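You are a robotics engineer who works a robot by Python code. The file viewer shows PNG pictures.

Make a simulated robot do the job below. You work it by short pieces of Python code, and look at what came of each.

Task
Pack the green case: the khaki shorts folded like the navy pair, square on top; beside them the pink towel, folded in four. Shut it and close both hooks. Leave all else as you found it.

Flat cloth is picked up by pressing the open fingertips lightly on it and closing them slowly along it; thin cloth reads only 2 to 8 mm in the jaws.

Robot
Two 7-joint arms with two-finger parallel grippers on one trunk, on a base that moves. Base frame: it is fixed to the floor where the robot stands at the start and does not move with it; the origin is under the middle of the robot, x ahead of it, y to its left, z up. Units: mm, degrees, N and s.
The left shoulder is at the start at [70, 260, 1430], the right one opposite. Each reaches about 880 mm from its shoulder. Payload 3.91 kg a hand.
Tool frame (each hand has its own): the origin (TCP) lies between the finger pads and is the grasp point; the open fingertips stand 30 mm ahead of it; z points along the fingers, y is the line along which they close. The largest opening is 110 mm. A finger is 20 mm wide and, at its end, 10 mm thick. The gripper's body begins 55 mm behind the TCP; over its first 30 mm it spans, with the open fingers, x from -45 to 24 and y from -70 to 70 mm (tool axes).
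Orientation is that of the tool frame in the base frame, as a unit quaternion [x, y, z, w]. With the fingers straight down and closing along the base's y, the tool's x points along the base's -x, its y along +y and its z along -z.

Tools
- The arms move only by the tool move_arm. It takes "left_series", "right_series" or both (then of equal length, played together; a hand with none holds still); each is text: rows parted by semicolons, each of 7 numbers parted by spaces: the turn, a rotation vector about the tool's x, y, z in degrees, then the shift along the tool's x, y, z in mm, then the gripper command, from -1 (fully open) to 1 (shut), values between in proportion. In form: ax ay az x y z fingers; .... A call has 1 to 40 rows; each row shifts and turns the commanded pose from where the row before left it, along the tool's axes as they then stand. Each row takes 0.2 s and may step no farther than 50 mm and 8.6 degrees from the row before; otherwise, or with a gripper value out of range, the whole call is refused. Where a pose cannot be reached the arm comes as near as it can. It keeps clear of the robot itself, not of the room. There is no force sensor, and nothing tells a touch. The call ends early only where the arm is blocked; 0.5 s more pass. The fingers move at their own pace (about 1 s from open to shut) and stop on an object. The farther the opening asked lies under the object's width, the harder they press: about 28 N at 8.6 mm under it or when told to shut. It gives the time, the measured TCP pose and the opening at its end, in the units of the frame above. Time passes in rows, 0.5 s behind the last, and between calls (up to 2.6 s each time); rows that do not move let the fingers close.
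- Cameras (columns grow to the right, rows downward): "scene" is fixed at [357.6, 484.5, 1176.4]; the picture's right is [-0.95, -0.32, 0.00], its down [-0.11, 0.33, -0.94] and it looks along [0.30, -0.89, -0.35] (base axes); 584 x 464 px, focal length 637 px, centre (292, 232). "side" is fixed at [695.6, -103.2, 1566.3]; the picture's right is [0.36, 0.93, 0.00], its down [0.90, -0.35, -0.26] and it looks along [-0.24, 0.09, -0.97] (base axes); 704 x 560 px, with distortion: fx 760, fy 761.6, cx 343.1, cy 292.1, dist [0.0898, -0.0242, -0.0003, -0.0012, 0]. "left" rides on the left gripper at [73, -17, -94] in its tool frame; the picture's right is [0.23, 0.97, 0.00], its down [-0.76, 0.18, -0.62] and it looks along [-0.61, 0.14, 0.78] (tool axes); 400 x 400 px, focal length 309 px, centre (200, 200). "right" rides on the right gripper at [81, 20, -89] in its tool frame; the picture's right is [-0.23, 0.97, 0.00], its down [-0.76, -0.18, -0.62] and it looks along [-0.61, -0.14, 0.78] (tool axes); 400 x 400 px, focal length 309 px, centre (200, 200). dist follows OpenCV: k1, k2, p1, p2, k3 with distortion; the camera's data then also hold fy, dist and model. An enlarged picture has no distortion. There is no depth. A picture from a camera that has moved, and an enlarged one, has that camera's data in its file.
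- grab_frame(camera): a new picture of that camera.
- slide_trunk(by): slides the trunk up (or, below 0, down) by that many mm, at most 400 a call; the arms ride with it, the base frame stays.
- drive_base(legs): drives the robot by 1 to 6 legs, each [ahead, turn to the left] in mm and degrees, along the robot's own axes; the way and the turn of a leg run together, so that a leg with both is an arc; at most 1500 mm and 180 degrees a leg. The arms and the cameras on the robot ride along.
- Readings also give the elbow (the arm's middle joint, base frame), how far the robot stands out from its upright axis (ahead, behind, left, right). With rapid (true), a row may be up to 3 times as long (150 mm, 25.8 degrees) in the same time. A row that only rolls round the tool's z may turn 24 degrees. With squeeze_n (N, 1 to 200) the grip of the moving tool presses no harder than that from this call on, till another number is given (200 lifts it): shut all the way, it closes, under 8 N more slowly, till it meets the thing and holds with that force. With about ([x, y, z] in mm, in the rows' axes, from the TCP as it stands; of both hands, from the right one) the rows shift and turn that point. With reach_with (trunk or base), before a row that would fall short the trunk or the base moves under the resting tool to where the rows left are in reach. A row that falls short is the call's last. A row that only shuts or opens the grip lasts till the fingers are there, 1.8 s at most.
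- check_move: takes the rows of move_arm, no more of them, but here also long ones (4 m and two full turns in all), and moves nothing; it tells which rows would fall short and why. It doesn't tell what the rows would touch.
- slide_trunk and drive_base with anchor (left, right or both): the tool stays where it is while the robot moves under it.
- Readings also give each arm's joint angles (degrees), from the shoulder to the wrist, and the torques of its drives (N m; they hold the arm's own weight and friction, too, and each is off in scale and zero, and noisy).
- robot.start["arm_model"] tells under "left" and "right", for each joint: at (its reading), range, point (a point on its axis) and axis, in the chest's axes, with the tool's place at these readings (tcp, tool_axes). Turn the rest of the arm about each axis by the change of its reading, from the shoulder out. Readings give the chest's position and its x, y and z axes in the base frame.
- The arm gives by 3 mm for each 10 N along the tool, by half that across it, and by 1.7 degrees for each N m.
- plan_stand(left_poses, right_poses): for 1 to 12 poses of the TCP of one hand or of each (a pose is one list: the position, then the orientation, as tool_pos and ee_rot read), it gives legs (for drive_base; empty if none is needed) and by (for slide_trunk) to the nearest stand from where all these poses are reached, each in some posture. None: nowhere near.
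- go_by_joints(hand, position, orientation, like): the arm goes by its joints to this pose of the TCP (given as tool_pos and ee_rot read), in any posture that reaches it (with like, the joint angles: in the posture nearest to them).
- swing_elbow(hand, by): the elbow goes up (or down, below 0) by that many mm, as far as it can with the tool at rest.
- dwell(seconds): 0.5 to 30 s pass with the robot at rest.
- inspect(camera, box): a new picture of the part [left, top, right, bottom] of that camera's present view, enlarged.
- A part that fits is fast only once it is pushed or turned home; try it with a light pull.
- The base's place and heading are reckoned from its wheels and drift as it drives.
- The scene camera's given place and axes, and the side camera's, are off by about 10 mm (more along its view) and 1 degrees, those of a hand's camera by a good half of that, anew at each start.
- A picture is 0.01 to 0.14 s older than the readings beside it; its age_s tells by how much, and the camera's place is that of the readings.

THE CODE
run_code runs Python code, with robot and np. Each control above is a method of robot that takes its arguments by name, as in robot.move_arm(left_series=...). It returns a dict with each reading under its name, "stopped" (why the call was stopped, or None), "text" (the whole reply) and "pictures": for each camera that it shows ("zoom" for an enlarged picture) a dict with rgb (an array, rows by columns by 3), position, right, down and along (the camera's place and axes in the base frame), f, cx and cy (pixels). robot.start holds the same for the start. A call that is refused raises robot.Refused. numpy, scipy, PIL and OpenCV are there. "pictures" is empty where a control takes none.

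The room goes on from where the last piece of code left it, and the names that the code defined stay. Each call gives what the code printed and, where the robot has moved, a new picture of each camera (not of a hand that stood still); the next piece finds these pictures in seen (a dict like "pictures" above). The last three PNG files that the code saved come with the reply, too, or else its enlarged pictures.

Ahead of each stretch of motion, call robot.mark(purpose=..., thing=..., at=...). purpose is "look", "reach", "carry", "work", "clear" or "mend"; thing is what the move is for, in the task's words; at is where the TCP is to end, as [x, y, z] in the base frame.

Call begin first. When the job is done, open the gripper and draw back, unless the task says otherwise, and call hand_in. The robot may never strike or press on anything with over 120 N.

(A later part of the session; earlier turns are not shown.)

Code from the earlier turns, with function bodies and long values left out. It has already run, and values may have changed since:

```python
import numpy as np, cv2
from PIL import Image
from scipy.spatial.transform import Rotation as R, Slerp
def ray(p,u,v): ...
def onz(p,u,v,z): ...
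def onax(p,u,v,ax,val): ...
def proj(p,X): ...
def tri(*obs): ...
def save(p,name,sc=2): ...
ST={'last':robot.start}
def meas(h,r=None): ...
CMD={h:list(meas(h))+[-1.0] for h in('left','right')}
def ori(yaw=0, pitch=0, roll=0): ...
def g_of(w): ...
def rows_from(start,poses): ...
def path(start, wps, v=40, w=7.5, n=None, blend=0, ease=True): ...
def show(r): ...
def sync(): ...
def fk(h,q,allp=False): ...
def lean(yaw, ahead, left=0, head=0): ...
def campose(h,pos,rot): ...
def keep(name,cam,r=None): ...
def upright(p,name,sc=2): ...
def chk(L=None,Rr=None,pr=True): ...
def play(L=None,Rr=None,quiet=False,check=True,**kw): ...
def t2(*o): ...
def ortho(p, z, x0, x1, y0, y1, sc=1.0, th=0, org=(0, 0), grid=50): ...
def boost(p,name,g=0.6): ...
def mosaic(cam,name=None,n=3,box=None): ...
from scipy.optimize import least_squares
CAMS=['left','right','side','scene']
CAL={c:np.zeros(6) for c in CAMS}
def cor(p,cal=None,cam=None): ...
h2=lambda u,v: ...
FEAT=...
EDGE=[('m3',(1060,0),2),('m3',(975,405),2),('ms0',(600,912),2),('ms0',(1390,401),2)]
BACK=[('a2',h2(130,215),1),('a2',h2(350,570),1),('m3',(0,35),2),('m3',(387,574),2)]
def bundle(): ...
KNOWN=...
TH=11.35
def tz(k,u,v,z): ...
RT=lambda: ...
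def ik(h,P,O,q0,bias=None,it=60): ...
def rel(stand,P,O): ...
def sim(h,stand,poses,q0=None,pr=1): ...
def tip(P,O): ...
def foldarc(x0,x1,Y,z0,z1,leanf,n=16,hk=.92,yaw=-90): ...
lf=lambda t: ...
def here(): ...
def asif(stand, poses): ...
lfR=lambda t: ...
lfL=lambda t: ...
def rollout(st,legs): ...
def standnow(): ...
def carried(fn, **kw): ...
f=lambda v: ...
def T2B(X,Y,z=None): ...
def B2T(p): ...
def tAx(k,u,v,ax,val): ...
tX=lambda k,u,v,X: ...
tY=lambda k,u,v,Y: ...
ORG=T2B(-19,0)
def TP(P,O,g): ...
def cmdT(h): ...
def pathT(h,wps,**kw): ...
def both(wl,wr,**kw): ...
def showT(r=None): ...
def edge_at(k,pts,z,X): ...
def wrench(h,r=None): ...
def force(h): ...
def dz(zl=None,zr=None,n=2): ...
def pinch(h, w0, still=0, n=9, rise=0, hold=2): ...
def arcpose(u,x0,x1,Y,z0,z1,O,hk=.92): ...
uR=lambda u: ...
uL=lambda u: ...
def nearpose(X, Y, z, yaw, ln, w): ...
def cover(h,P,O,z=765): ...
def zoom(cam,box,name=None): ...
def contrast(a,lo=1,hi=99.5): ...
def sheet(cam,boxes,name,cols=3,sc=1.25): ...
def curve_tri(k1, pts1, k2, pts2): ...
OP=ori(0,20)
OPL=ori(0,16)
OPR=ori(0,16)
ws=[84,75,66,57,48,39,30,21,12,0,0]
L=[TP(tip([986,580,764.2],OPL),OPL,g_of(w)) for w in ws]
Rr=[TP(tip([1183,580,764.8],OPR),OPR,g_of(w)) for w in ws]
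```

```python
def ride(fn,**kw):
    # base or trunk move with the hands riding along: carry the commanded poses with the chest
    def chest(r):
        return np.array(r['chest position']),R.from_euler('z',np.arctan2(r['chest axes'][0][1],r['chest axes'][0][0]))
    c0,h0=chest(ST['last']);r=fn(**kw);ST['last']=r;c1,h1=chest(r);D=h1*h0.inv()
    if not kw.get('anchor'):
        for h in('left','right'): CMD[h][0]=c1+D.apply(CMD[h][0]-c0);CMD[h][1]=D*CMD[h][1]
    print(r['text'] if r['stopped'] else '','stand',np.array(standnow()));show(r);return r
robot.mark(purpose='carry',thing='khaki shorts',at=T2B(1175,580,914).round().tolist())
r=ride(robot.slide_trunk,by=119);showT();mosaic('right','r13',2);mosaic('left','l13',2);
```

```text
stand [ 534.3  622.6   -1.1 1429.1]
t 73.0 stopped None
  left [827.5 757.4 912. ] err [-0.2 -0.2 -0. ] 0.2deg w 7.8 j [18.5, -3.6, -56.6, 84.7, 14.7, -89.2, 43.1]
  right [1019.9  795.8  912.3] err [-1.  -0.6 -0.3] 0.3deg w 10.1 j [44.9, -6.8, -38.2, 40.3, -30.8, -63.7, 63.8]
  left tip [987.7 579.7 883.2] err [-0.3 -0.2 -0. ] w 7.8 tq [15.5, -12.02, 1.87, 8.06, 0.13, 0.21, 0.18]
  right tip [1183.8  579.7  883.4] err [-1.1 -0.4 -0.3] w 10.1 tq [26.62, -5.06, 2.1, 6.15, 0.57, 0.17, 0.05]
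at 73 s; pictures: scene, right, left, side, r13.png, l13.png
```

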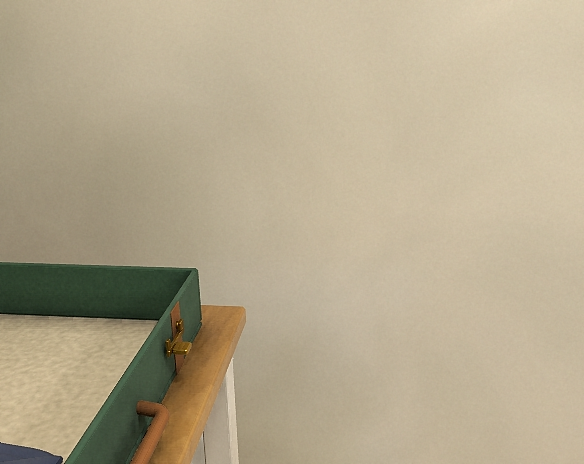

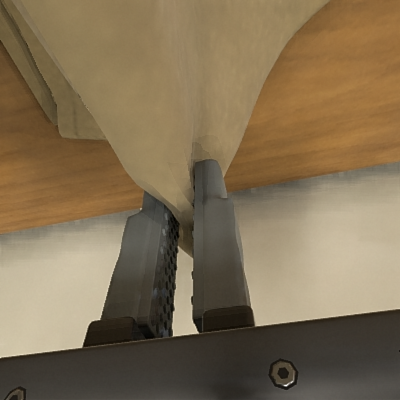

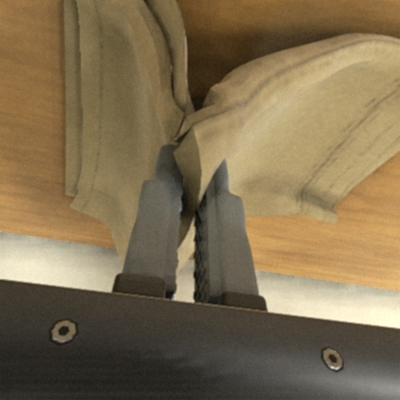

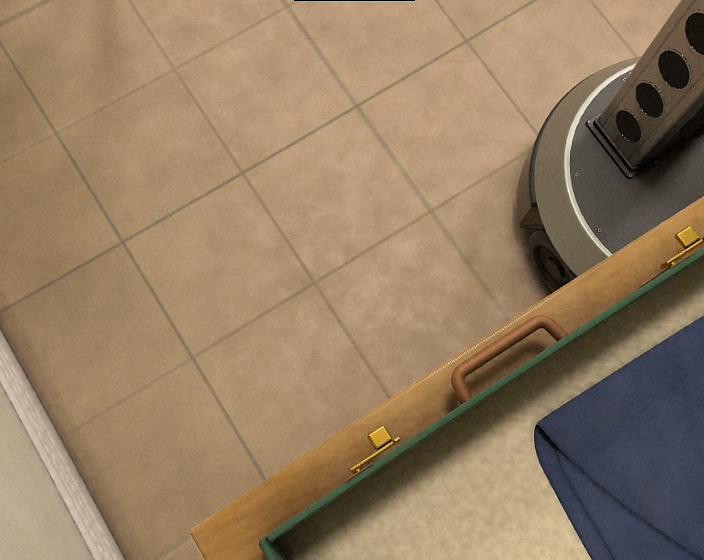

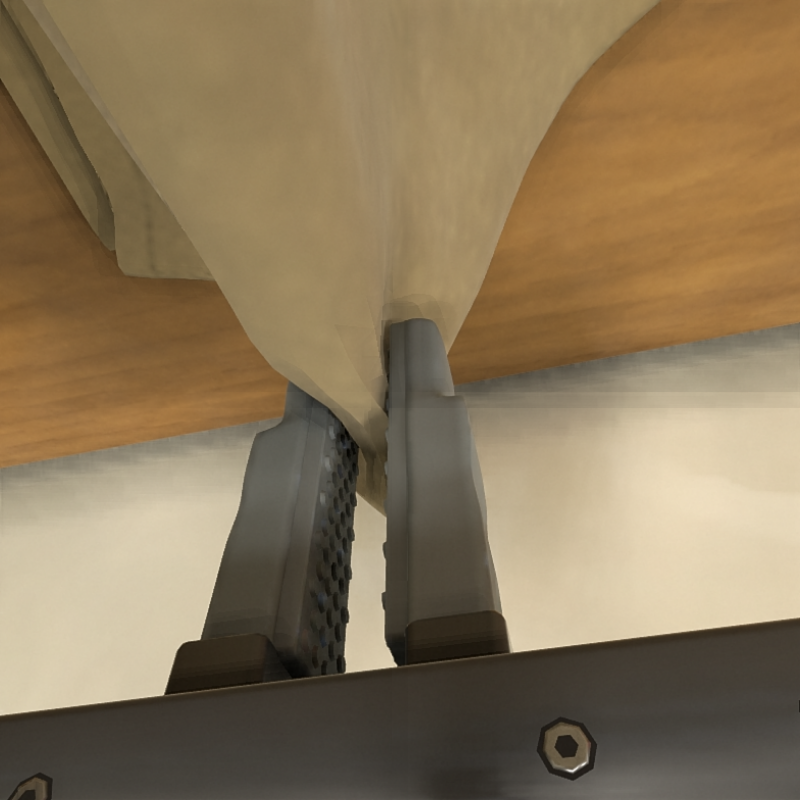

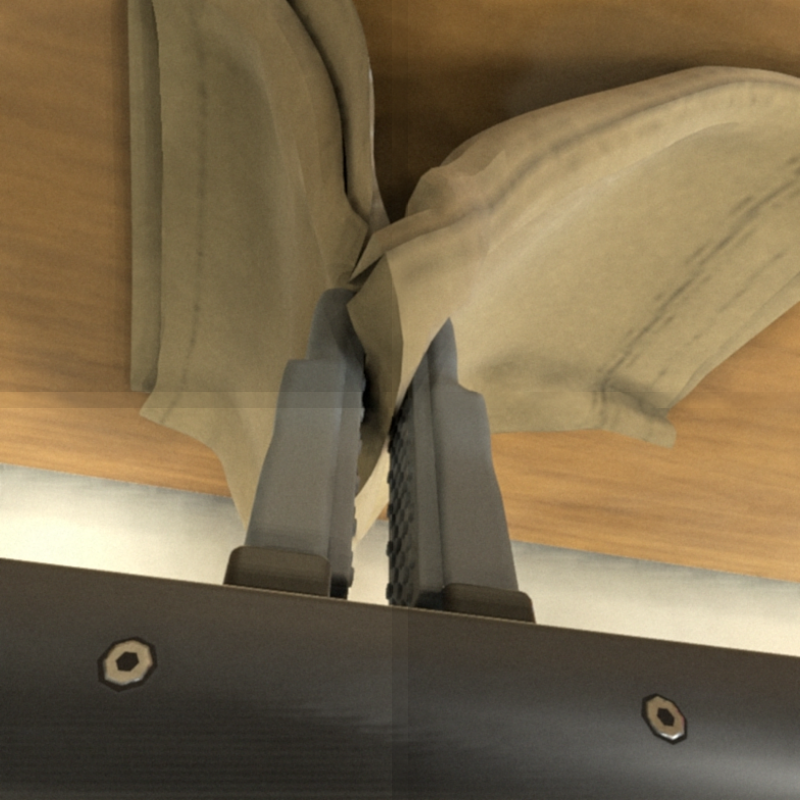

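```python
ORG1=ORG.copy();ORG=np.zeros(2)
for k in('K1','K2','K3','K4','K5'): FEAT[k]=(FEAT[k][0],2.5)
FEAT['K1']=([('a1',h2(600,498),2),('a2',h2(204,246),2)],2.5)
_b=bundle.__code__
CAL0={c:v.copy() for c,v in CAL.items()}
# pin the table height found by touch: the khaki points lie at z=762.5
import inspect as _i
def bundle2():
    names=list(FEAT);X0=[tri(*[(cor(k),*uv) for k,uv,_ in FEAT[n][0]])[0] for n in names]
    x0=np.r_[np.concatenate([CAL[c] for c in CAMS]),760,TH,605,1400,np.ravel(X0)]
    def res(x):
        cal={c:x[6*i:6*i+6] for i,c in enumerate(CAMS)};zt,th,xf,xb=x[24:28];X=x[28:].reshape(-1,3);o=[(zt-760)/.5];cache={}
        def C(k):
            if k not in cache: cache[k]=cor(k,cal)
            return cache[k]
        for c in CAMS: o+=list(cal[c]/([4,4,5,.5,.5,.5] if c in('left','right') else [8,8,15,.8,.8,.8]))
        for k,uv,P,s in KNOWN: o+=list((proj(C(k),P)-uv)/s)
        for n,P in zip(names,X):
            for k,uv,s in FEAT[n][0]: o+=list((proj(C(k),P)-uv)/s)
            if FEAT[n][1] is not None: o.append((P[2]-zt-FEAT[n][1])/1.)
        nx=np.array([np.cos(np.radians(th)),np.sin(np.radians(th)),0])
        for k,uv,s in EDGE: o.append((onz(C(k),*uv,zt-1)@nx-xf)/3)
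        for k,uv,s in BACK: o.append((onz(C(k),*uv,zt)@nx-xb)/5)
        return np.array(o)
    s=least_squares(res,x0,loss='soft_l1');x=s.x
    for i,c in enumerate(CAMS): CAL[c]=x[6*i:6*i+6];print(c,np.round(CAL[c]*1,2).tolist())
    print('table',x[24:28].round(2).tolist())
    for n,P in zip(names,x[28:].reshape(-1,3)): print(n,B2T(P))
FEAT['N2']=([('a1',h2(212,108),1.5),('l0',(145,217),2),('ms0',(1070,847),3)],None)
FEAT['N3']=([('a1',h2(690,131),9),('a1',h2(690,131),9)],5)
del FEAT['N3']
bundle2()
print('navy',[tz('a1',u/2,v/2,z) for u,v,z in[(545,389,778),(353,373,778),(332,322,776),(241,313,775),(219,298,772),(212,106,783),(649,157,783)]])
print('navy side',tz('ms0',1070,847,783),tz('ms0',1397,631,783),tz('ms0',1175,1112,772))
print('case top',[tz('a1',u/2,v/2,843) for u,v in[(791,132),(776,138),(570,477),(60,440)]],'floor',tz('a1',280,206.5,768),tz('a1',348,68,768))
ORG=ORG1.copy()
def hang(C,yaw,p,q,span=197):
    c,s=np.cos(np.radians(yaw)),np.sin(np.radians(yaw));O=lean(yaw,p*c-q*s,p*s+q*c);d=np.array([c,s,0])*span/2
    return (tip(np.array(C)-d,O),O,1),(tip(np.array(C)+d,O),O,1)
keys=np.array([[0,1086,580,883,0,16,0],[.25,1084,583,965,-4,23,2],[.5,1072,596,1040,-30,23,13],[.75,1052,610,1085,-62,15,21],[1,1034,622,1100,-90,8,24]])
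from scipy.interpolate import PchipInterpolator as PC
f=PC(keys[:,0],keys[:,1:]);tt=np.linspace(0,1,17)[1:];tt=tt-np.sin(2*np.pi*tt)/(2*np.pi)*.35
HH=[hang(f(t)[:3],*f(t)[3:]) for t in tt];LL=[TP(*a) for a,b in HH];RR=[TP(*b) for a,b in HH]
S2=(400,97,0,1429)
DD=[hang([X,97,z],-90,8,q) for X,z,q in[(950,1095,22),(1000,1060,20),(990,1015,20),(910,935,20),(830,860,20),(758,800,20)]]
chk(LL+asif(S2,[a for a,b in DD]),RR+asif(S2,[b for a,b in DD]))
```

```text
left [4.53, -3.5, 2.22, -0.51, 0.26, 0.2]
right [1.8, -1.83, 7.77, 0.03, 0.25, 0.17]
side [-0.9, 1.57, -0.72, -0.29, -0.03, 0.43]
scene [5.93, 6.2, -1.37, 0.23, -0.05, 0.61]
table [759.92, 11.37, 609.21, 1363.67]
K1 [1244.7  369.7  762.4]
K2 [961.3 366.3 762.3]
K3 [890.4 367.7 762.4]
K4 [1131.8  861.2  762.5]
K5 [930.3 806.9 762.4]
N1 [988.  234.3 771.2]
C1 [1046.6  267.8  837.8]
TC [ 610.4 -390.5  758.7]
CFR [ 656.5 -327.   841.8]
tabL [631.8 196.2 812.5]
hookL [649.3 207.6 824.7]
tabR [ 630.1 -181.6  812.7]
pivR [ 649.7 -219.   825.5]
N2 [712.7 -40.4 780.7]
navy [array([978.3, 231.6, 778. ]), array([979.7,  44.4, 778. ]), array([908.1,  26.8, 776. ]), array([907.9, -53.5, 775. ]), array([894.1, -70.8, 772. ]), array([708.7, -35.7, 783. ]), array([716.9, 230.8, 783. ])]
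navy side [712.2 -41.2 783. ] [715.1 170.9 783. ] [845.6 -72.1 772. ]
case top [array([657.1, 266.8, 843. ]), array([660.7, 261.7, 843. ]), array([1032.4,  266.1,  843. ]), array([1049.2, -246. ,  843. ])] floor [1033.7  261.7  768. ] [709.9 259.4 768. ]
left hand would fall short: row 9, 10, 11, 12, 13, 14, 15, 16, 17, 18, 19, 20, 21, 22 (row 9: the arm would meet the robot's body; short by 15.0 mm and 6.0 degrees; another posture of the arm reaches the last pose; with reach_with the robot looks for a place from which the rows are in reach)
right hand would fall short: row 13, 14, 15, 16, 17 (row 13: joint 6 at its end (1 is at the shoulder); short by 6.0 mm and 2.0 degrees; the last pose is in reach with the trunk moved by -50.0 mm; with reach_with the robot looks for a place from which the rows are in reach)
at 73 s; pictures: scene, side
```

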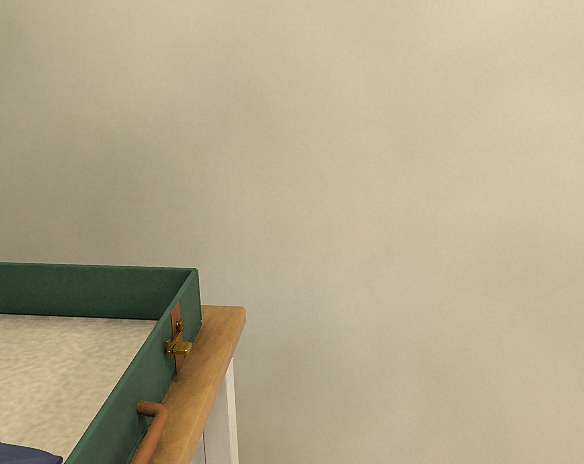

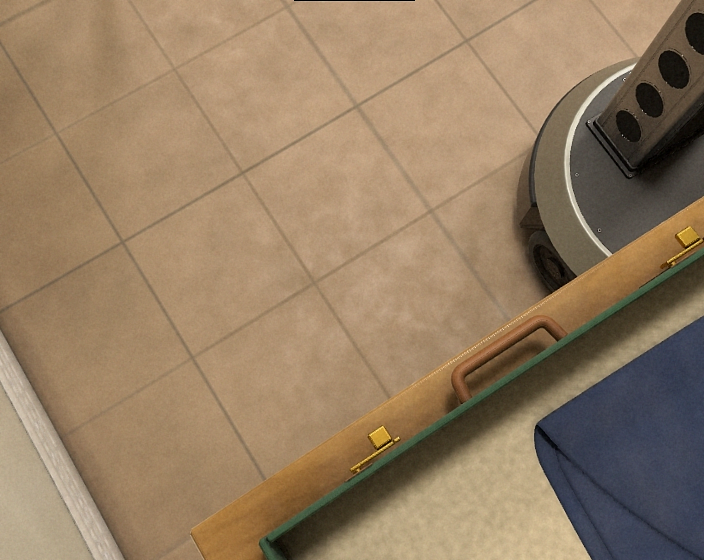

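```python
def mk(keys,n=16):
    keys=np.array(keys,float);f=PC(keys[:,0],keys[:,1:]);tt=np.linspace(0,1,n+1)[1:];tt=tt-np.sin(2*np.pi*tt)/(2*np.pi)*.3
    HH=[hang(f(t)[:3],*f(t)[3:]) for t in tt];return [TP(*a) for a,b in HH],[TP(*b) for a,b in HH]
S2=(350,97,0,1429)
for keys in([[0,1086,580,883,0,16,0],[.25,1110,583,960,-6,24,4],[.5,1135,596,1025,-33,24,17],[.75,1145,610,1075,-63,15,27],[1,1145,622,1100,-90,8,32]],
            [[0,1086,580,883,0,16,0],[.25,1120,583,950,-10,26,6],[.5,1155,596,1010,-38,26,20],[.75,1165,610,1065,-66,16,30],[1,1160,622,1100,-90,8,34]]):
    LL,RR=mk(keys)
    DD=[hang([X,97,z],-90,8,q) for X,z,q in[(1000,1060,28),(990,1015,25),(910,935,22),(830,860,20),(758,800,20)]]
    chk(LL+asif(S2,[a for a,b in DD]),RR+asif(S2,[b for a,b in DD]))
```

```text
left hand would fall short: row 10, 11, 12, 13, 14 (row 10: the arm would meet the robot's body; short by 15.0 mm and 5.0 degrees; another posture of the arm reaches the last pose; with reach_with the robot looks for a place from which the rows are in reach)
every row is in reach
at 73 s; pictures: scene, side
```

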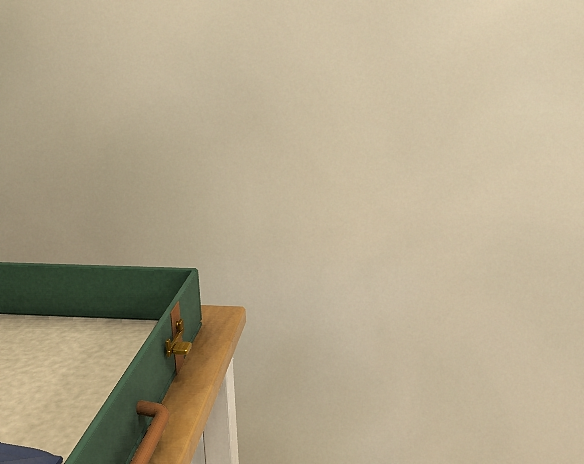

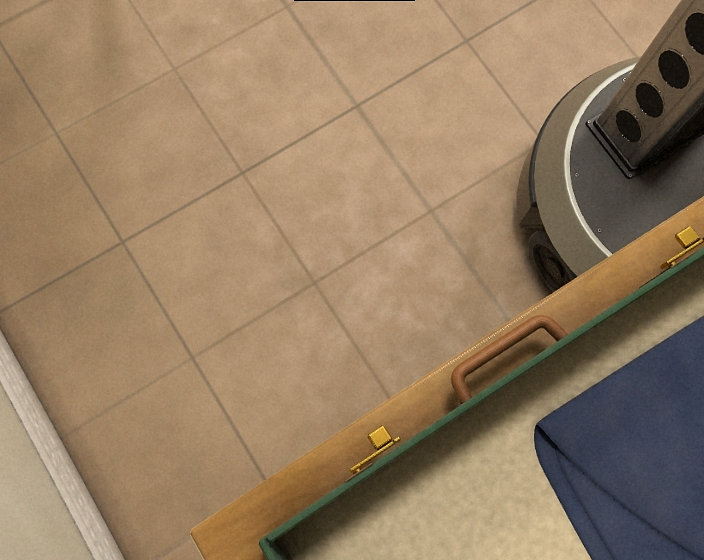

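```python
robot.mark(purpose='carry',thing='khaki shorts',at=RR[-1][0].round().tolist())
r=play(LL,RR);showT();mosaic('right','r14',2);mosaic('left','l14',2);
```

```text
Traceback (most recent call last):
  File "code49", line 3, in <module>
    r=play(LL,RR);showT();mosaic('right','r14',2);mosaic('left','l14',2);
  File "code8", line 18, in play
    r=robot.move_arm(**a,**kw);ST['last']=r
Refused: row 7 steps farther than a row can; nothing moved
at 73 s; pictures: scene, side
```

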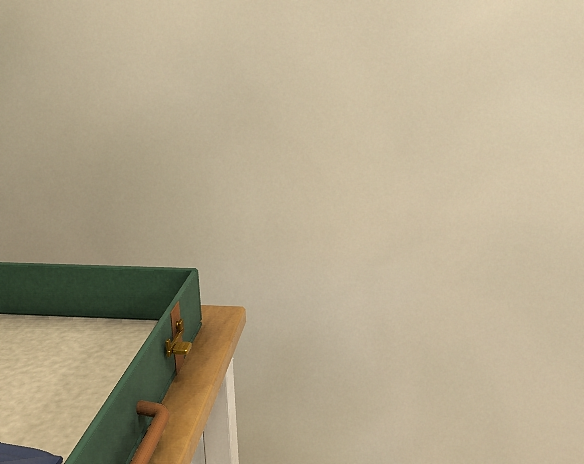

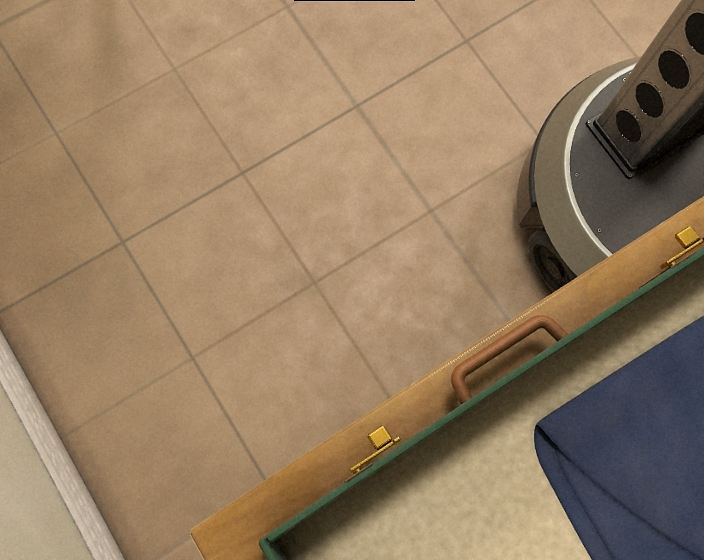

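```python
LL,RR=mk(keys,21)
r=play(LL,RR);showT();mosaic('right','r14',2);mosaic('left','l14',2);
```

```text
t 78.4 stopped None
  left [ 959.4  930.8 1126.4] err [-0.4 -0.3  1.8] 0.4deg w 7.5 j [25.8, -6.6, -10.9, 104.6, -20.7, -96.4, -53.9]
  right [ 996.9  737.5 1123.6] err [-1.6 -0.4 -1. ] 0.4deg w 9.9 j [37.6, 5.3, -44.6, 98.7, 9.6, -101.3, 119.2]
  left tip [1159.7  720.4 1101.9] err [-0.4 -0.2  1.8] w 7.5 tq [23.14, -4.69, 1.22, 7.93, 0.23, 0.3, 0.03]
  right tip [1158.4  523.6 1099. ] err [-1.7 -0.1 -1. ] w 9.9 tq [22.16, -3.74, 3.82, 5.53, 0.49, 0.43, 0.03]
at 80 s; pictures: scene, right, left, side, r14.png, l14.png
```

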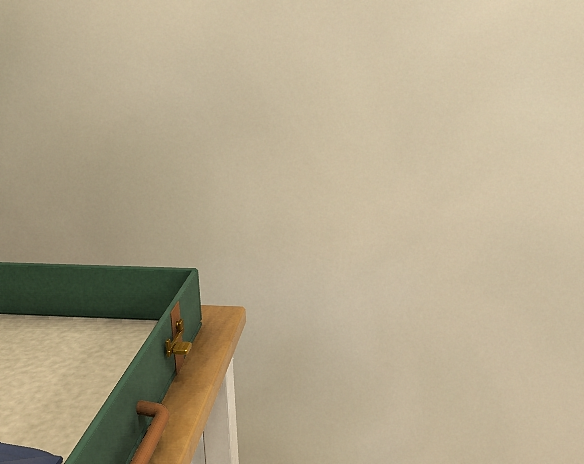

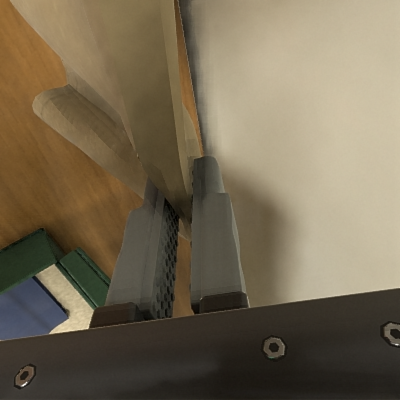

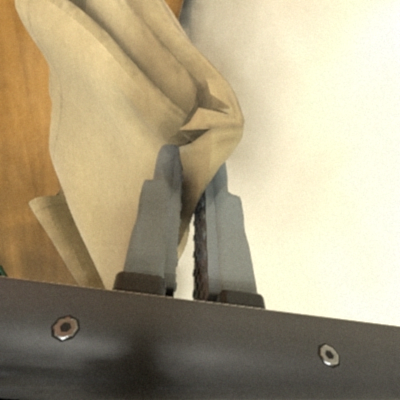

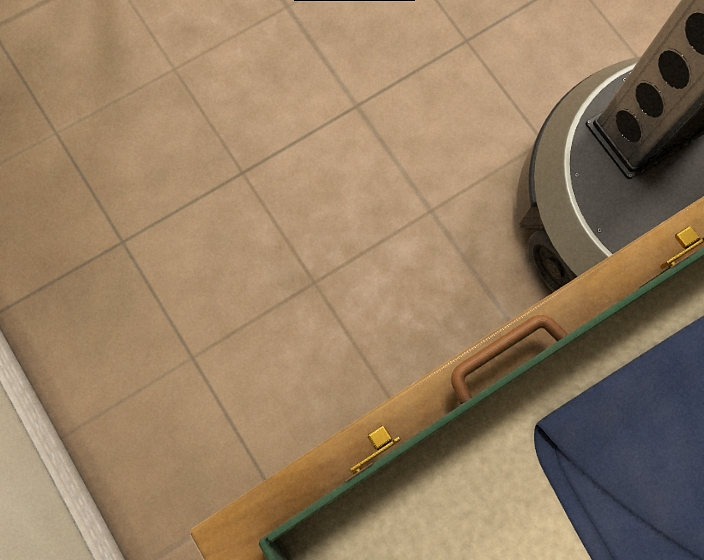

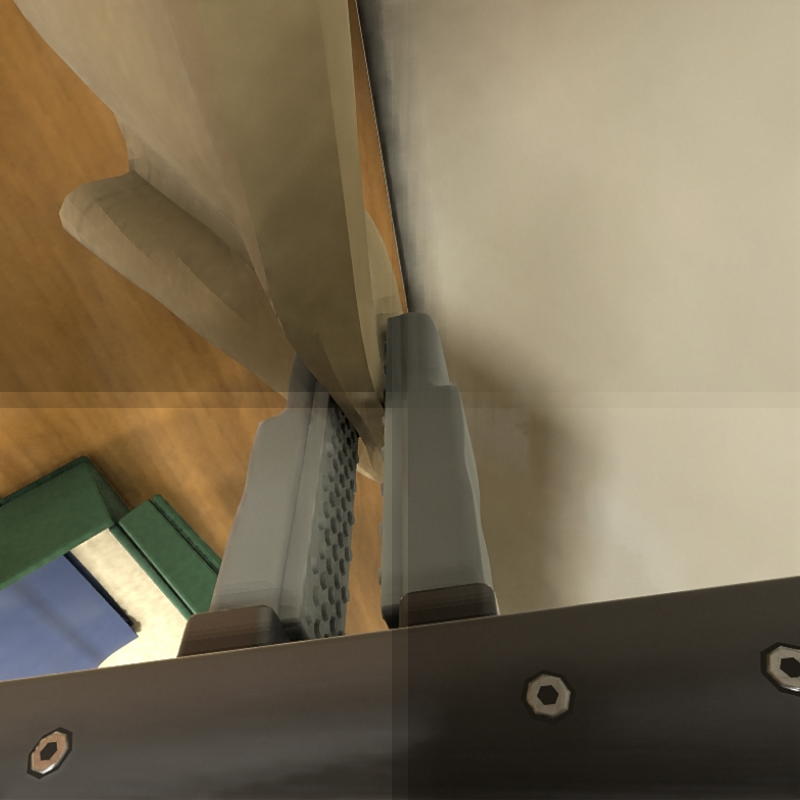

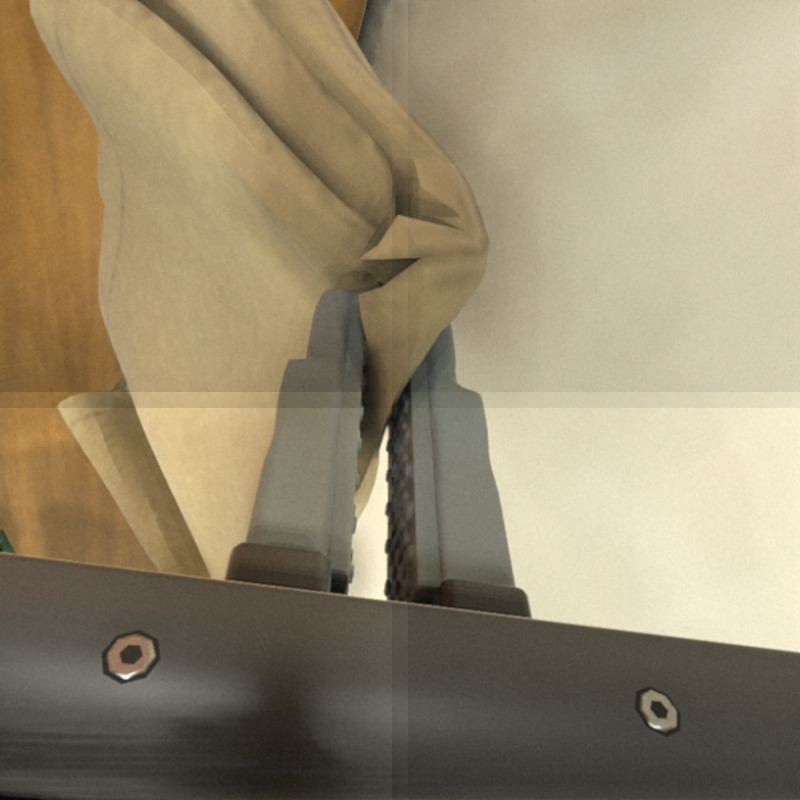

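```python
def hang2(C,q,pl,pr,span=197,yaw=-90):
    a=hang(C,yaw,pl,q,span)[0];b=hang(C,yaw,pr,q,span)[1];return a,b
a,b=hang2([1160,622,1114],34,13,24,200)
r=play(*both([a],[b],n=4));showT();mosaic('right','r15',2);mosaic('left','l15',2);
```

```text
t 81.5 stopped None
  left [ 958.1  933.6 1139.7] err [-0.9 -1.   1.5] 0.3deg w 7.5 j [25.1, -8.9, -10.0, 106.8, -2.5, -97.0, -71.2]
  right [ 996.3  742.2 1136.4] err [-1.2 -0.8 -0.3] 0.1deg w 9.9 j [46.5, 5.9, -56.6, 93.8, 1.4, -110.0, 128.2]
  left tip [1158.9  721.1 1115.5] err [-1.1 -0.8  1.5] w 7.5 tq [23.44, -4.22, -0.02, 7.78, -0.07, 0.7, 0.09]
  right tip [1158.7  521.6 1113.6] err [-1.3 -0.5 -0.3] w 9.9 tq [23.67, -3.0, 4.49, 4.68, 0.55, 0.08, -0.04]
at 83 s; pictures: scene, right, left, side, r15.png, l15.png
```

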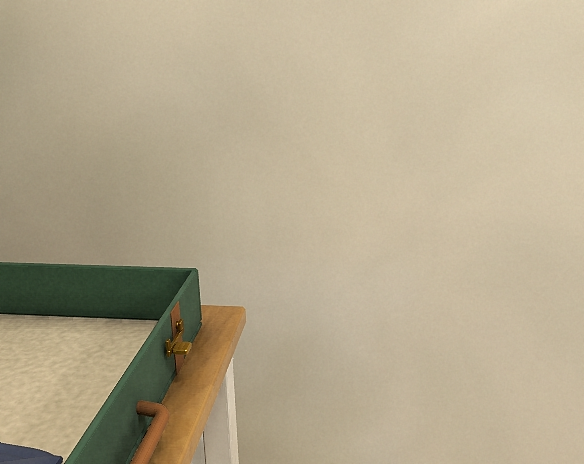

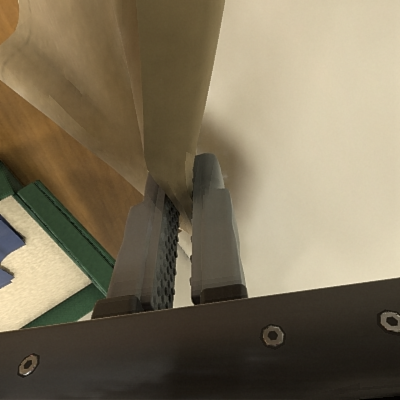

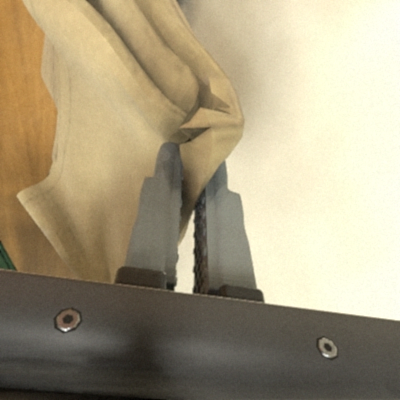

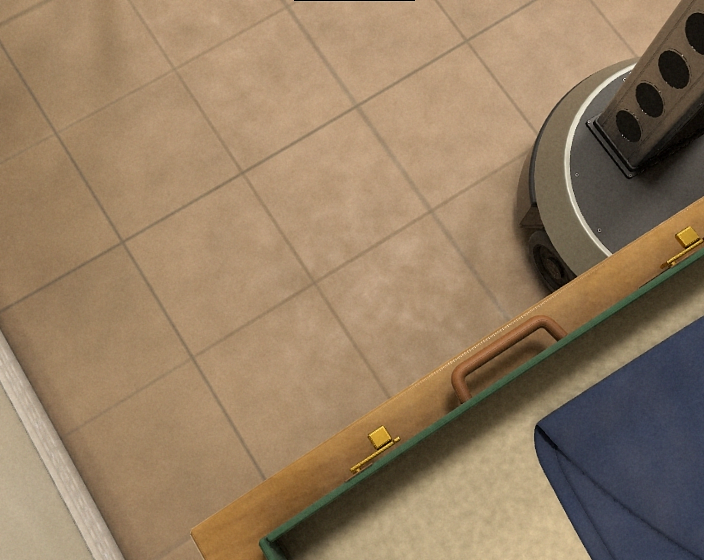

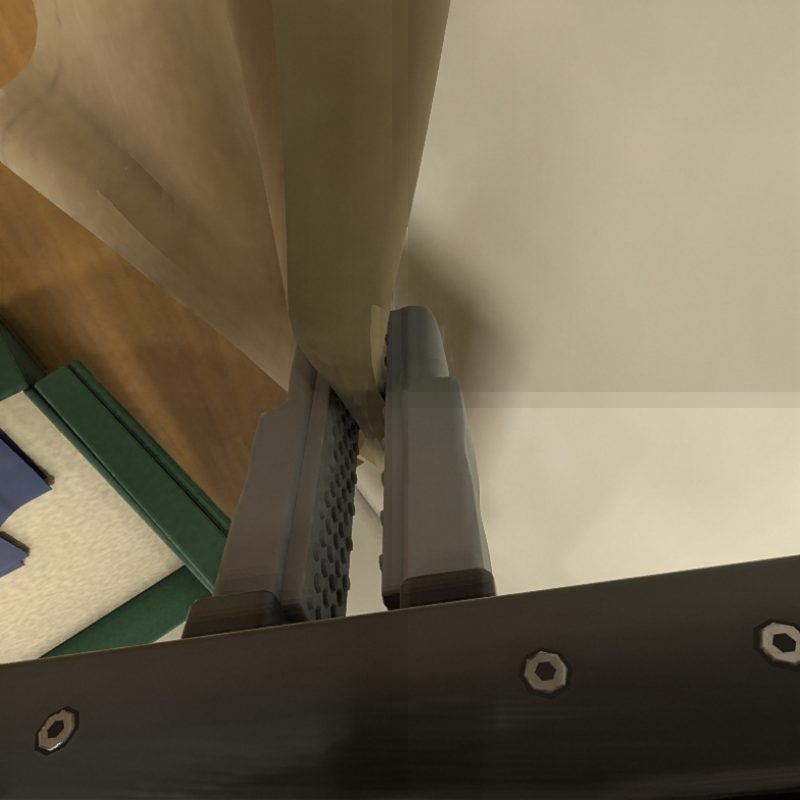

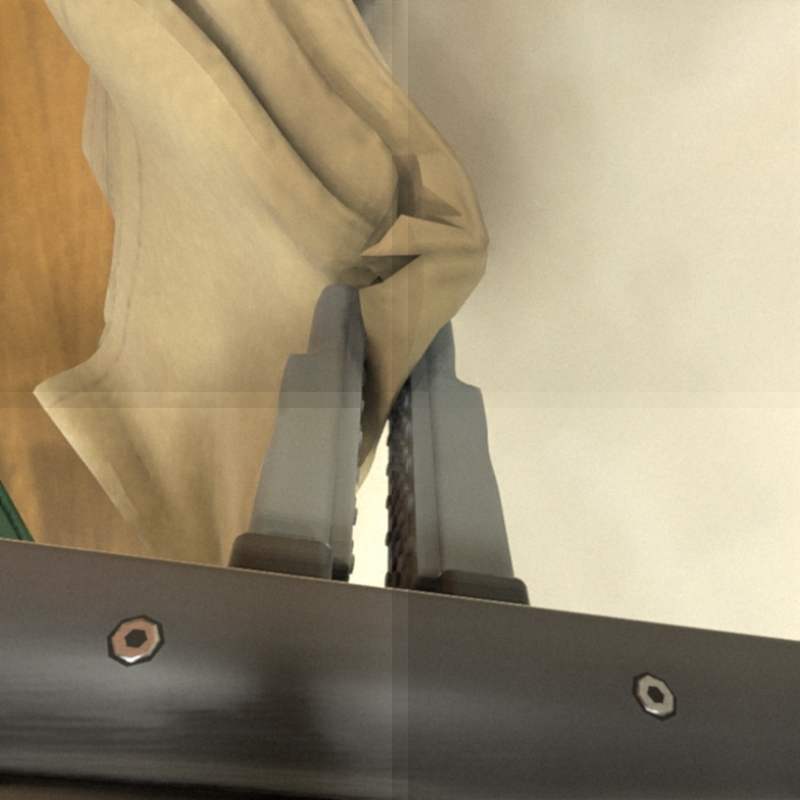

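```python
st=standnow()[:3];S2=(345,97,0)
f=lambda v:[[-150,v[0]],[v[1],0],[40,S2[2]-st[2]-v[0]]]
v=least_squares(lambda v:rollout(st,f(v))[-1,:2]-S2[:2],[75,-450]).x;legs=[[round(float(a),1),round(float(b),1)] for a,b in f(v)];print(legs)
ro=rollout(st,legs);hh=np.radians(ro[:,2])
for lat in(-180,200):
    hx=ro[:,0]+640*np.cos(hh)-lat*np.sin(hh);hy=ro[:,1]+640*np.sin(hh)+lat*np.cos(hh);print('max X beside the lid',hx[hy<330].max())
robot.mark(purpose='carry',thing='khaki shorts',at=T2B(955,-3,1140).round().tolist())
r=ride(robot.drive_base,legs=legs);showT();mosaic('right','r16',2);mosaic('left','l16',2);mosaic('side','s16',2);
```

```text
[[-150.0, 78.0], [-475.9, 0.0], [40.0, -76.8]]
max X beside the lid 1002.2708364731973
max X beside the lid 984.9065634144606
 stand [ 353.9  104.6    0.8 1428.8]
t 92.6 stopped None
  left [ 875.6  410.5 1139.7] err [-1.  -0.8  1.5] 0.2deg w 7.5 j [25.3, -8.7, -10.3, 106.7, -2.4, -97.3, -70.3]
  right [ 920.3  220.6 1136.2] err [-1.4 -0.5 -0.5] 0.1deg w 9.6 j [46.5, 5.8, -56.6, 93.8, 1.4, -110.1, 128.2]
  left tip [ 975.2  225.2 1115.4] err [-1.1 -0.6  1.5] w 7.5 tq [23.18, -5.14, 0.25, 7.99, -0.15, 0.59, 0.05]
  right tip [ 981.8   25.6 1113.5] err [-1.4 -0.2 -0.5] w 9.6 tq [24.05, -3.67, 4.68, 5.24, 0.57, 0.26, -0.06]
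at 95 s; pictures: scene, right, left, side, r16.png, l16.png, s16.png
```

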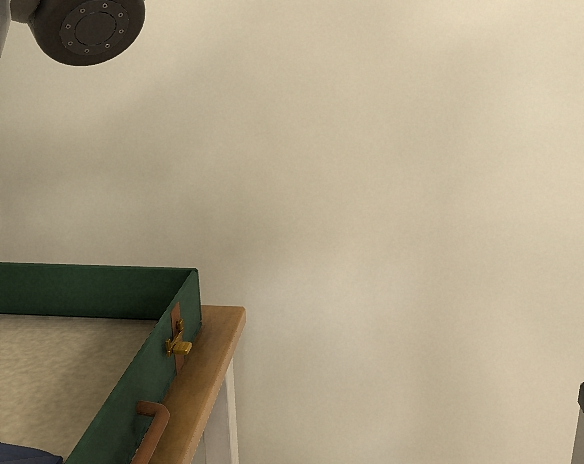

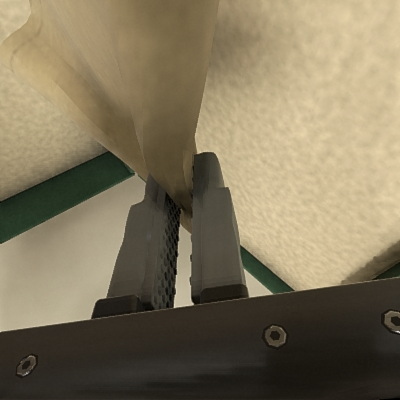

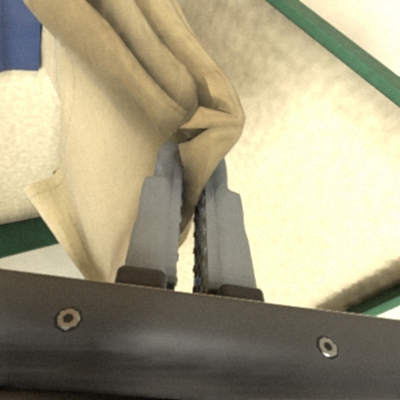

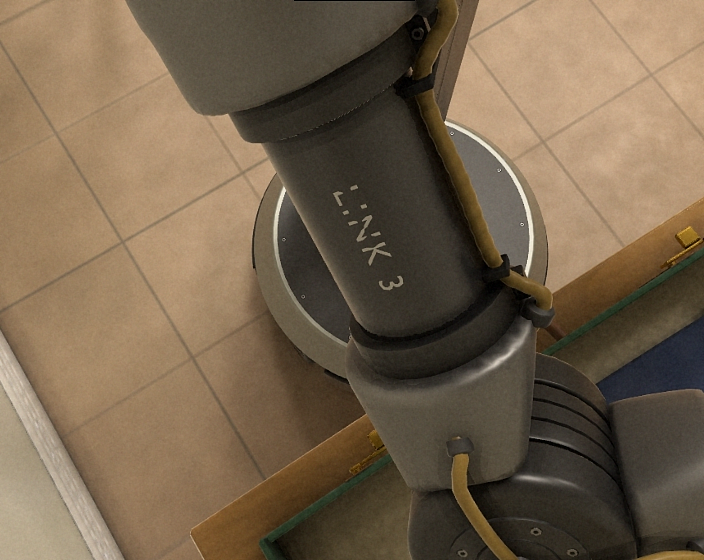

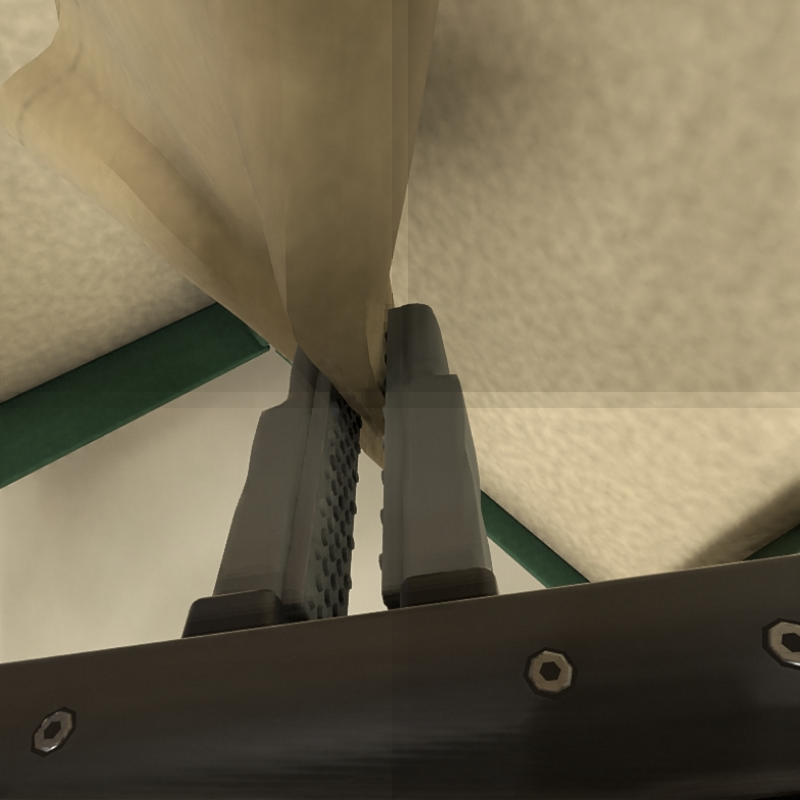

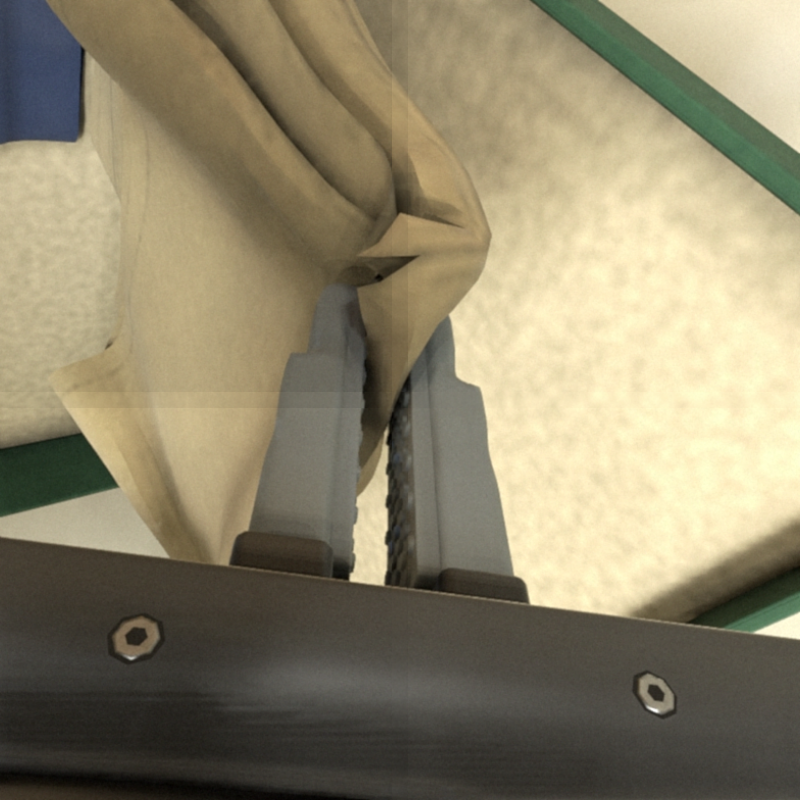

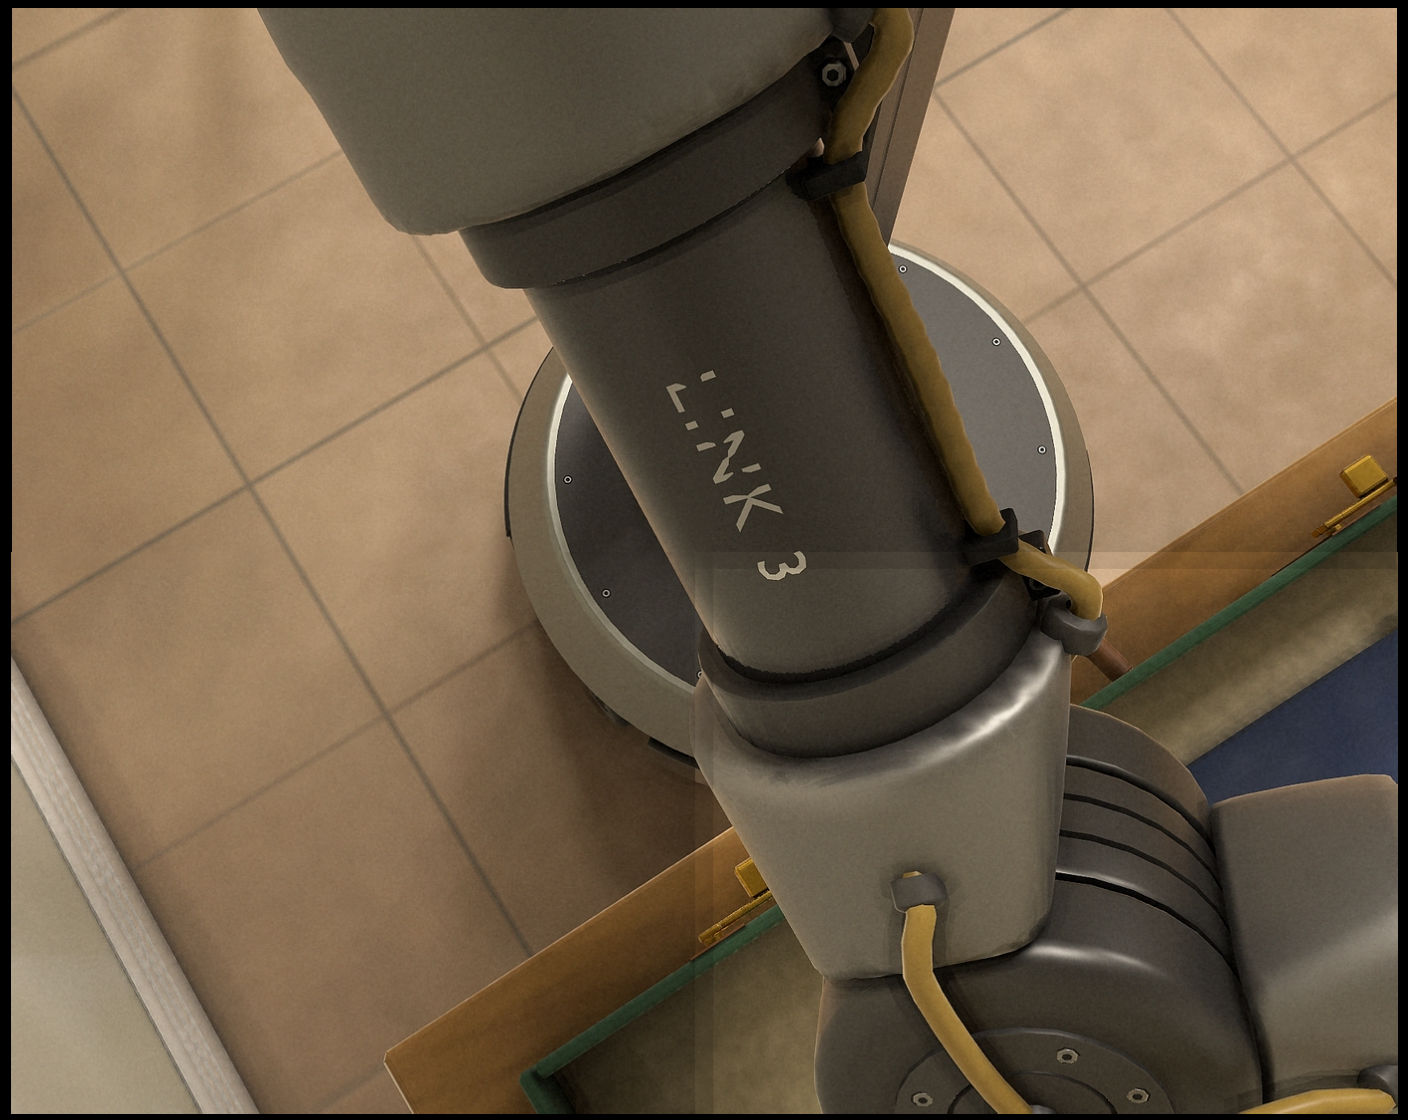

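```python
def screwfit(k,pts,z,rad=None):
    Q=np.array([onz(cor(k),u,v,z)[:2] for u,v in pts])
    s=least_squares(lambda x:np.linalg.norm(Q-x[:2],axis=1)-(rad or x[2]),[*Q.mean(0),200]);c=s.x[:2]
    a=np.degrees(np.arctan2(*(Q-c).T[::-1]));ph=np.degrees(np.angle(np.exp(1j*np.radians(a*12)).mean()))/12
    return c,s.x[2],ph,np.abs(s.fun).max(),a
S0=[(669,74),(737,157),(751,263),(702,364),(604,431),(481,443),(372,397),(306,305),(301,198)]
for z in(280,300,320): print(z,screwfit('ms0',S0,z)[:4])
c0,rad,ph0,_,_=screwfit('ms0',S0,300)
def reloc(k,pts):
    # true stand from the base's screws; moves the table frame so that it fits the robot's reckoning
    global TH,ORG
    c,_,ph,e,a=screwfit(k,pts,300,rad);cb,hd=here();true_hd=hd+((ph-ph0-hd+15)%30-15);c=c-c0+[0.2,-0.1]
    Tt=R.from_euler('z',-11.35,degrees=True).apply([*c,0])[:2];print('true stand',Tt,round(true_hd-11.35,2),'fit',round(e,1),'reckoned',np.array(standnow()))
    TH=hd-(true_hd-11.35);ORG=cb[:2]-R.from_euler('z',TH,degrees=True).apply([*Tt,0])[:2]
print('before: navy waist corner',tz('l16',80,140,778))
reloc('s16',[(903,269),(996,342),(1042,450),(568,479),(606,593),(700,674)])
print('after: navy waist corner',tz('l16',80,140,778),'navy hem',tz('l16',108,346,772))
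print('right wall top',tz('r16',0,487,841),tz('r16',268,347,841),tz('l16',0,516,841),'floor',tz('r16',0,402,769),tz('r16',216,303,769),tz('l16',0,447,769));showT()
```

```text
280 (array([10.9,  0.5]), np.float64(212.7882289195457), np.float64(-0.5573392248688483), np.float64(0.5717240832158552))
300 (array([21.5, -1.2]), np.float64(209.48043768196464), np.float64(-0.5573392353977801), np.float64(0.5628365262422506))
320 (array([32.2, -2.8]), np.float64(206.17264644818732), np.float64(-0.5573392425885316), np.float64(0.5539490094082282))
before: navy waist corner [997.6  50.1 778. ]
true stand [328.2  89.3] 1.4 fit 0.8 reckoned [ 353.9  104.6    0.8 1428.8]
after: navy waist corner [972.4  41.  778. ] navy hem [1002.8 -180.   772. ]
right wall top [ 792.3 -329.8  841. ] [1034.6 -323.9  841. ] [ 892.6 -331.9  841. ] floor [ 819.1 -320.6  769. ] [1019.5 -320.6  769. ] [ 906.6 -320.2  769. ]
  left tip [ 948.3  215.9 1115.4] err [-1.1 -0.6  1.5] w 7.5 tq [23.18, -5.14, 0.25, 7.99, -0.15, 0.59, 0.05]
  right tip [ 956.8   16.4 1113.5] err [-1.4 -0.2 -0.5] w 9.6 tq [24.05, -3.67, 4.68, 5.24, 0.57, 0.26, -0.06]
at 95 s; pictures: none, as the robot has not moved
```

```python
c0,rad,ph0,_,_=screwfit('ms0',S0,262);print(c0,rad)
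def reloc(k,pts):
    global TH,ORG
    c,_,ph,e,a=screwfit(k,pts,262,rad);cb,hd=here();true_hd=hd+((ph-ph0-hd+15)%30-15);c=c-c0+[0.2,-0.1]
    Tt=R.from_euler('z',-11.35,degrees=True).apply([*c,0])[:2];print('true stand',Tt,round(true_hd-11.35,2),'fit',round(e,1),'reckoned',np.array(standnow()))
    TH=hd-(true_hd-11.35);ORG=cb[:2]-R.from_euler('z',TH,degrees=True).apply([*Tt,0])[:2]
reloc('s16',[(903,269),(996,342),(1042,450),(568,479),(606,593),(700,674)])
print('navy waist corner',tz('l16',80,140,778));print('right wall',tz('r16',0,487,841),tz('r16',268,347,841),'floor',tz('r16',0,402,769),tz('r16',216,303,769));showT()
print('lid left rim',[tY('l16',u,v,262) for u,v in[(530,0),(799,215)]],'lid right rim',[tY('r16',u,v,-322) for u,v in[(482,490),(590,582)]])
print('hem corner',tri((cor('l16'),50,378),(cor('r16'),0,115)),B2T(tri((cor('l16'),50,378),(cor('r16'),0,115))[0]))
```

```text
[1.3 1.9] 215.7652411653995
true stand [338.1  92. ] 1.4 fit 0.8 reckoned [ 328.2   89.3    1.4 1428.8]
navy waist corner [982.3  43.7 778. ]
right wall [ 802.2 -327.1  841. ] [1044.5 -321.2  841. ] floor [ 829.  -317.9  769. ] [1029.4 -318.   769. ]
  left tip [ 958.1  218.6 1115.4] err [-1.1 -0.6  1.5] w 7.5 tq [23.18, -5.14, 0.25, 7.99, -0.15, 0.59, 0.05]
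  right tip [ 966.7   19.1 1113.5] err [-1.4 -0.2 -0.5] w 9.6 tq [24.05, -3.67, 4.68, 5.24, 0.57, 0.26, -0.06]
lid left rim [array([1065.6,  262. , 1013.2]), array([1084.5,  262. , 1130.4])] lid right rim [array([1113.7, -322. , 1066.2]), array([1131.4, -322. , 1171.4])]
hem corner (array([901.9, 191.8, 945.4]), [0.4, 0.4]) [926.    3.7 945.4]
at 95 s; pictures: none, as the robot has not moved
```

```python
def lay(keys,n,start=False):
    keys=np.array(keys,float);d=np.r_[0,np.cumsum(np.linalg.norm(np.diff(keys[:,:3],axis=0),axis=1))];f=PC(d/d[-1],keys)
    tt=np.linspace(0,1,n+1)[1:];tt=tt-np.sin(2*np.pi*tt)/(2*np.pi)*.5
    HH=[hang2(f(t)[:3],*f(t)[3:]) for t in tt];return [TP(*a) for a,b in HH],[TP(*b) for a,b in HH]
# keys: tip X, Y, z, lean ahead, left hand's and right hand's tip along the fold, span, yaw
k0=[963.5,119.2,1114,34,13,24,200,-87.5]
LL,RR=lay([k0,[1002,98,1085,30,15,26,200,-89.5],[1006,92,1040,26,16,29,200,-90],[994,92,1008,24,16,30,200,-90],[966,92,968,22,16,30,200,-90]],13)
print(np.linalg.norm(LL[0][0]-CMD['left'][0]),np.linalg.norm(RR[0][0]-CMD['right'][0]))
robot.mark(purpose='carry',thing='khaki shorts',at=T2B(745,5,825).round().tolist())
r=play(LL,RR);showT();mosaic('right','r17',2);mosaic('left','l17',2);
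```

```text
9.447040258040113 8.291560544682696
left hand would fall short: row 6, 7, 8, 9, 10, 11, 12, 13 (row 6: the arm would meet the robot's body; short by 20.0 mm and 2.0 degrees; another posture of the arm reaches the last pose; with reach_with the robot looks for a place from which the rows are in reach)
Traceback (most recent call last):
  File "code55", line 11, in <module>
    r=play(LL,RR);showT();mosaic('right','r17',2);mosaic('left','l17',2);
  File "code8", line 15, in play
    if check and not chk(l,rr,False): raise RuntimeError('not in reach; nothing moved')
                                      ^^^^^^^^^^^^^^^^^^^^^^^^^^^^^^^^^^^^^^^^^^^^^^^^^
RuntimeError: not in reach; nothing moved
at 95 s; pictures: scene, side
```

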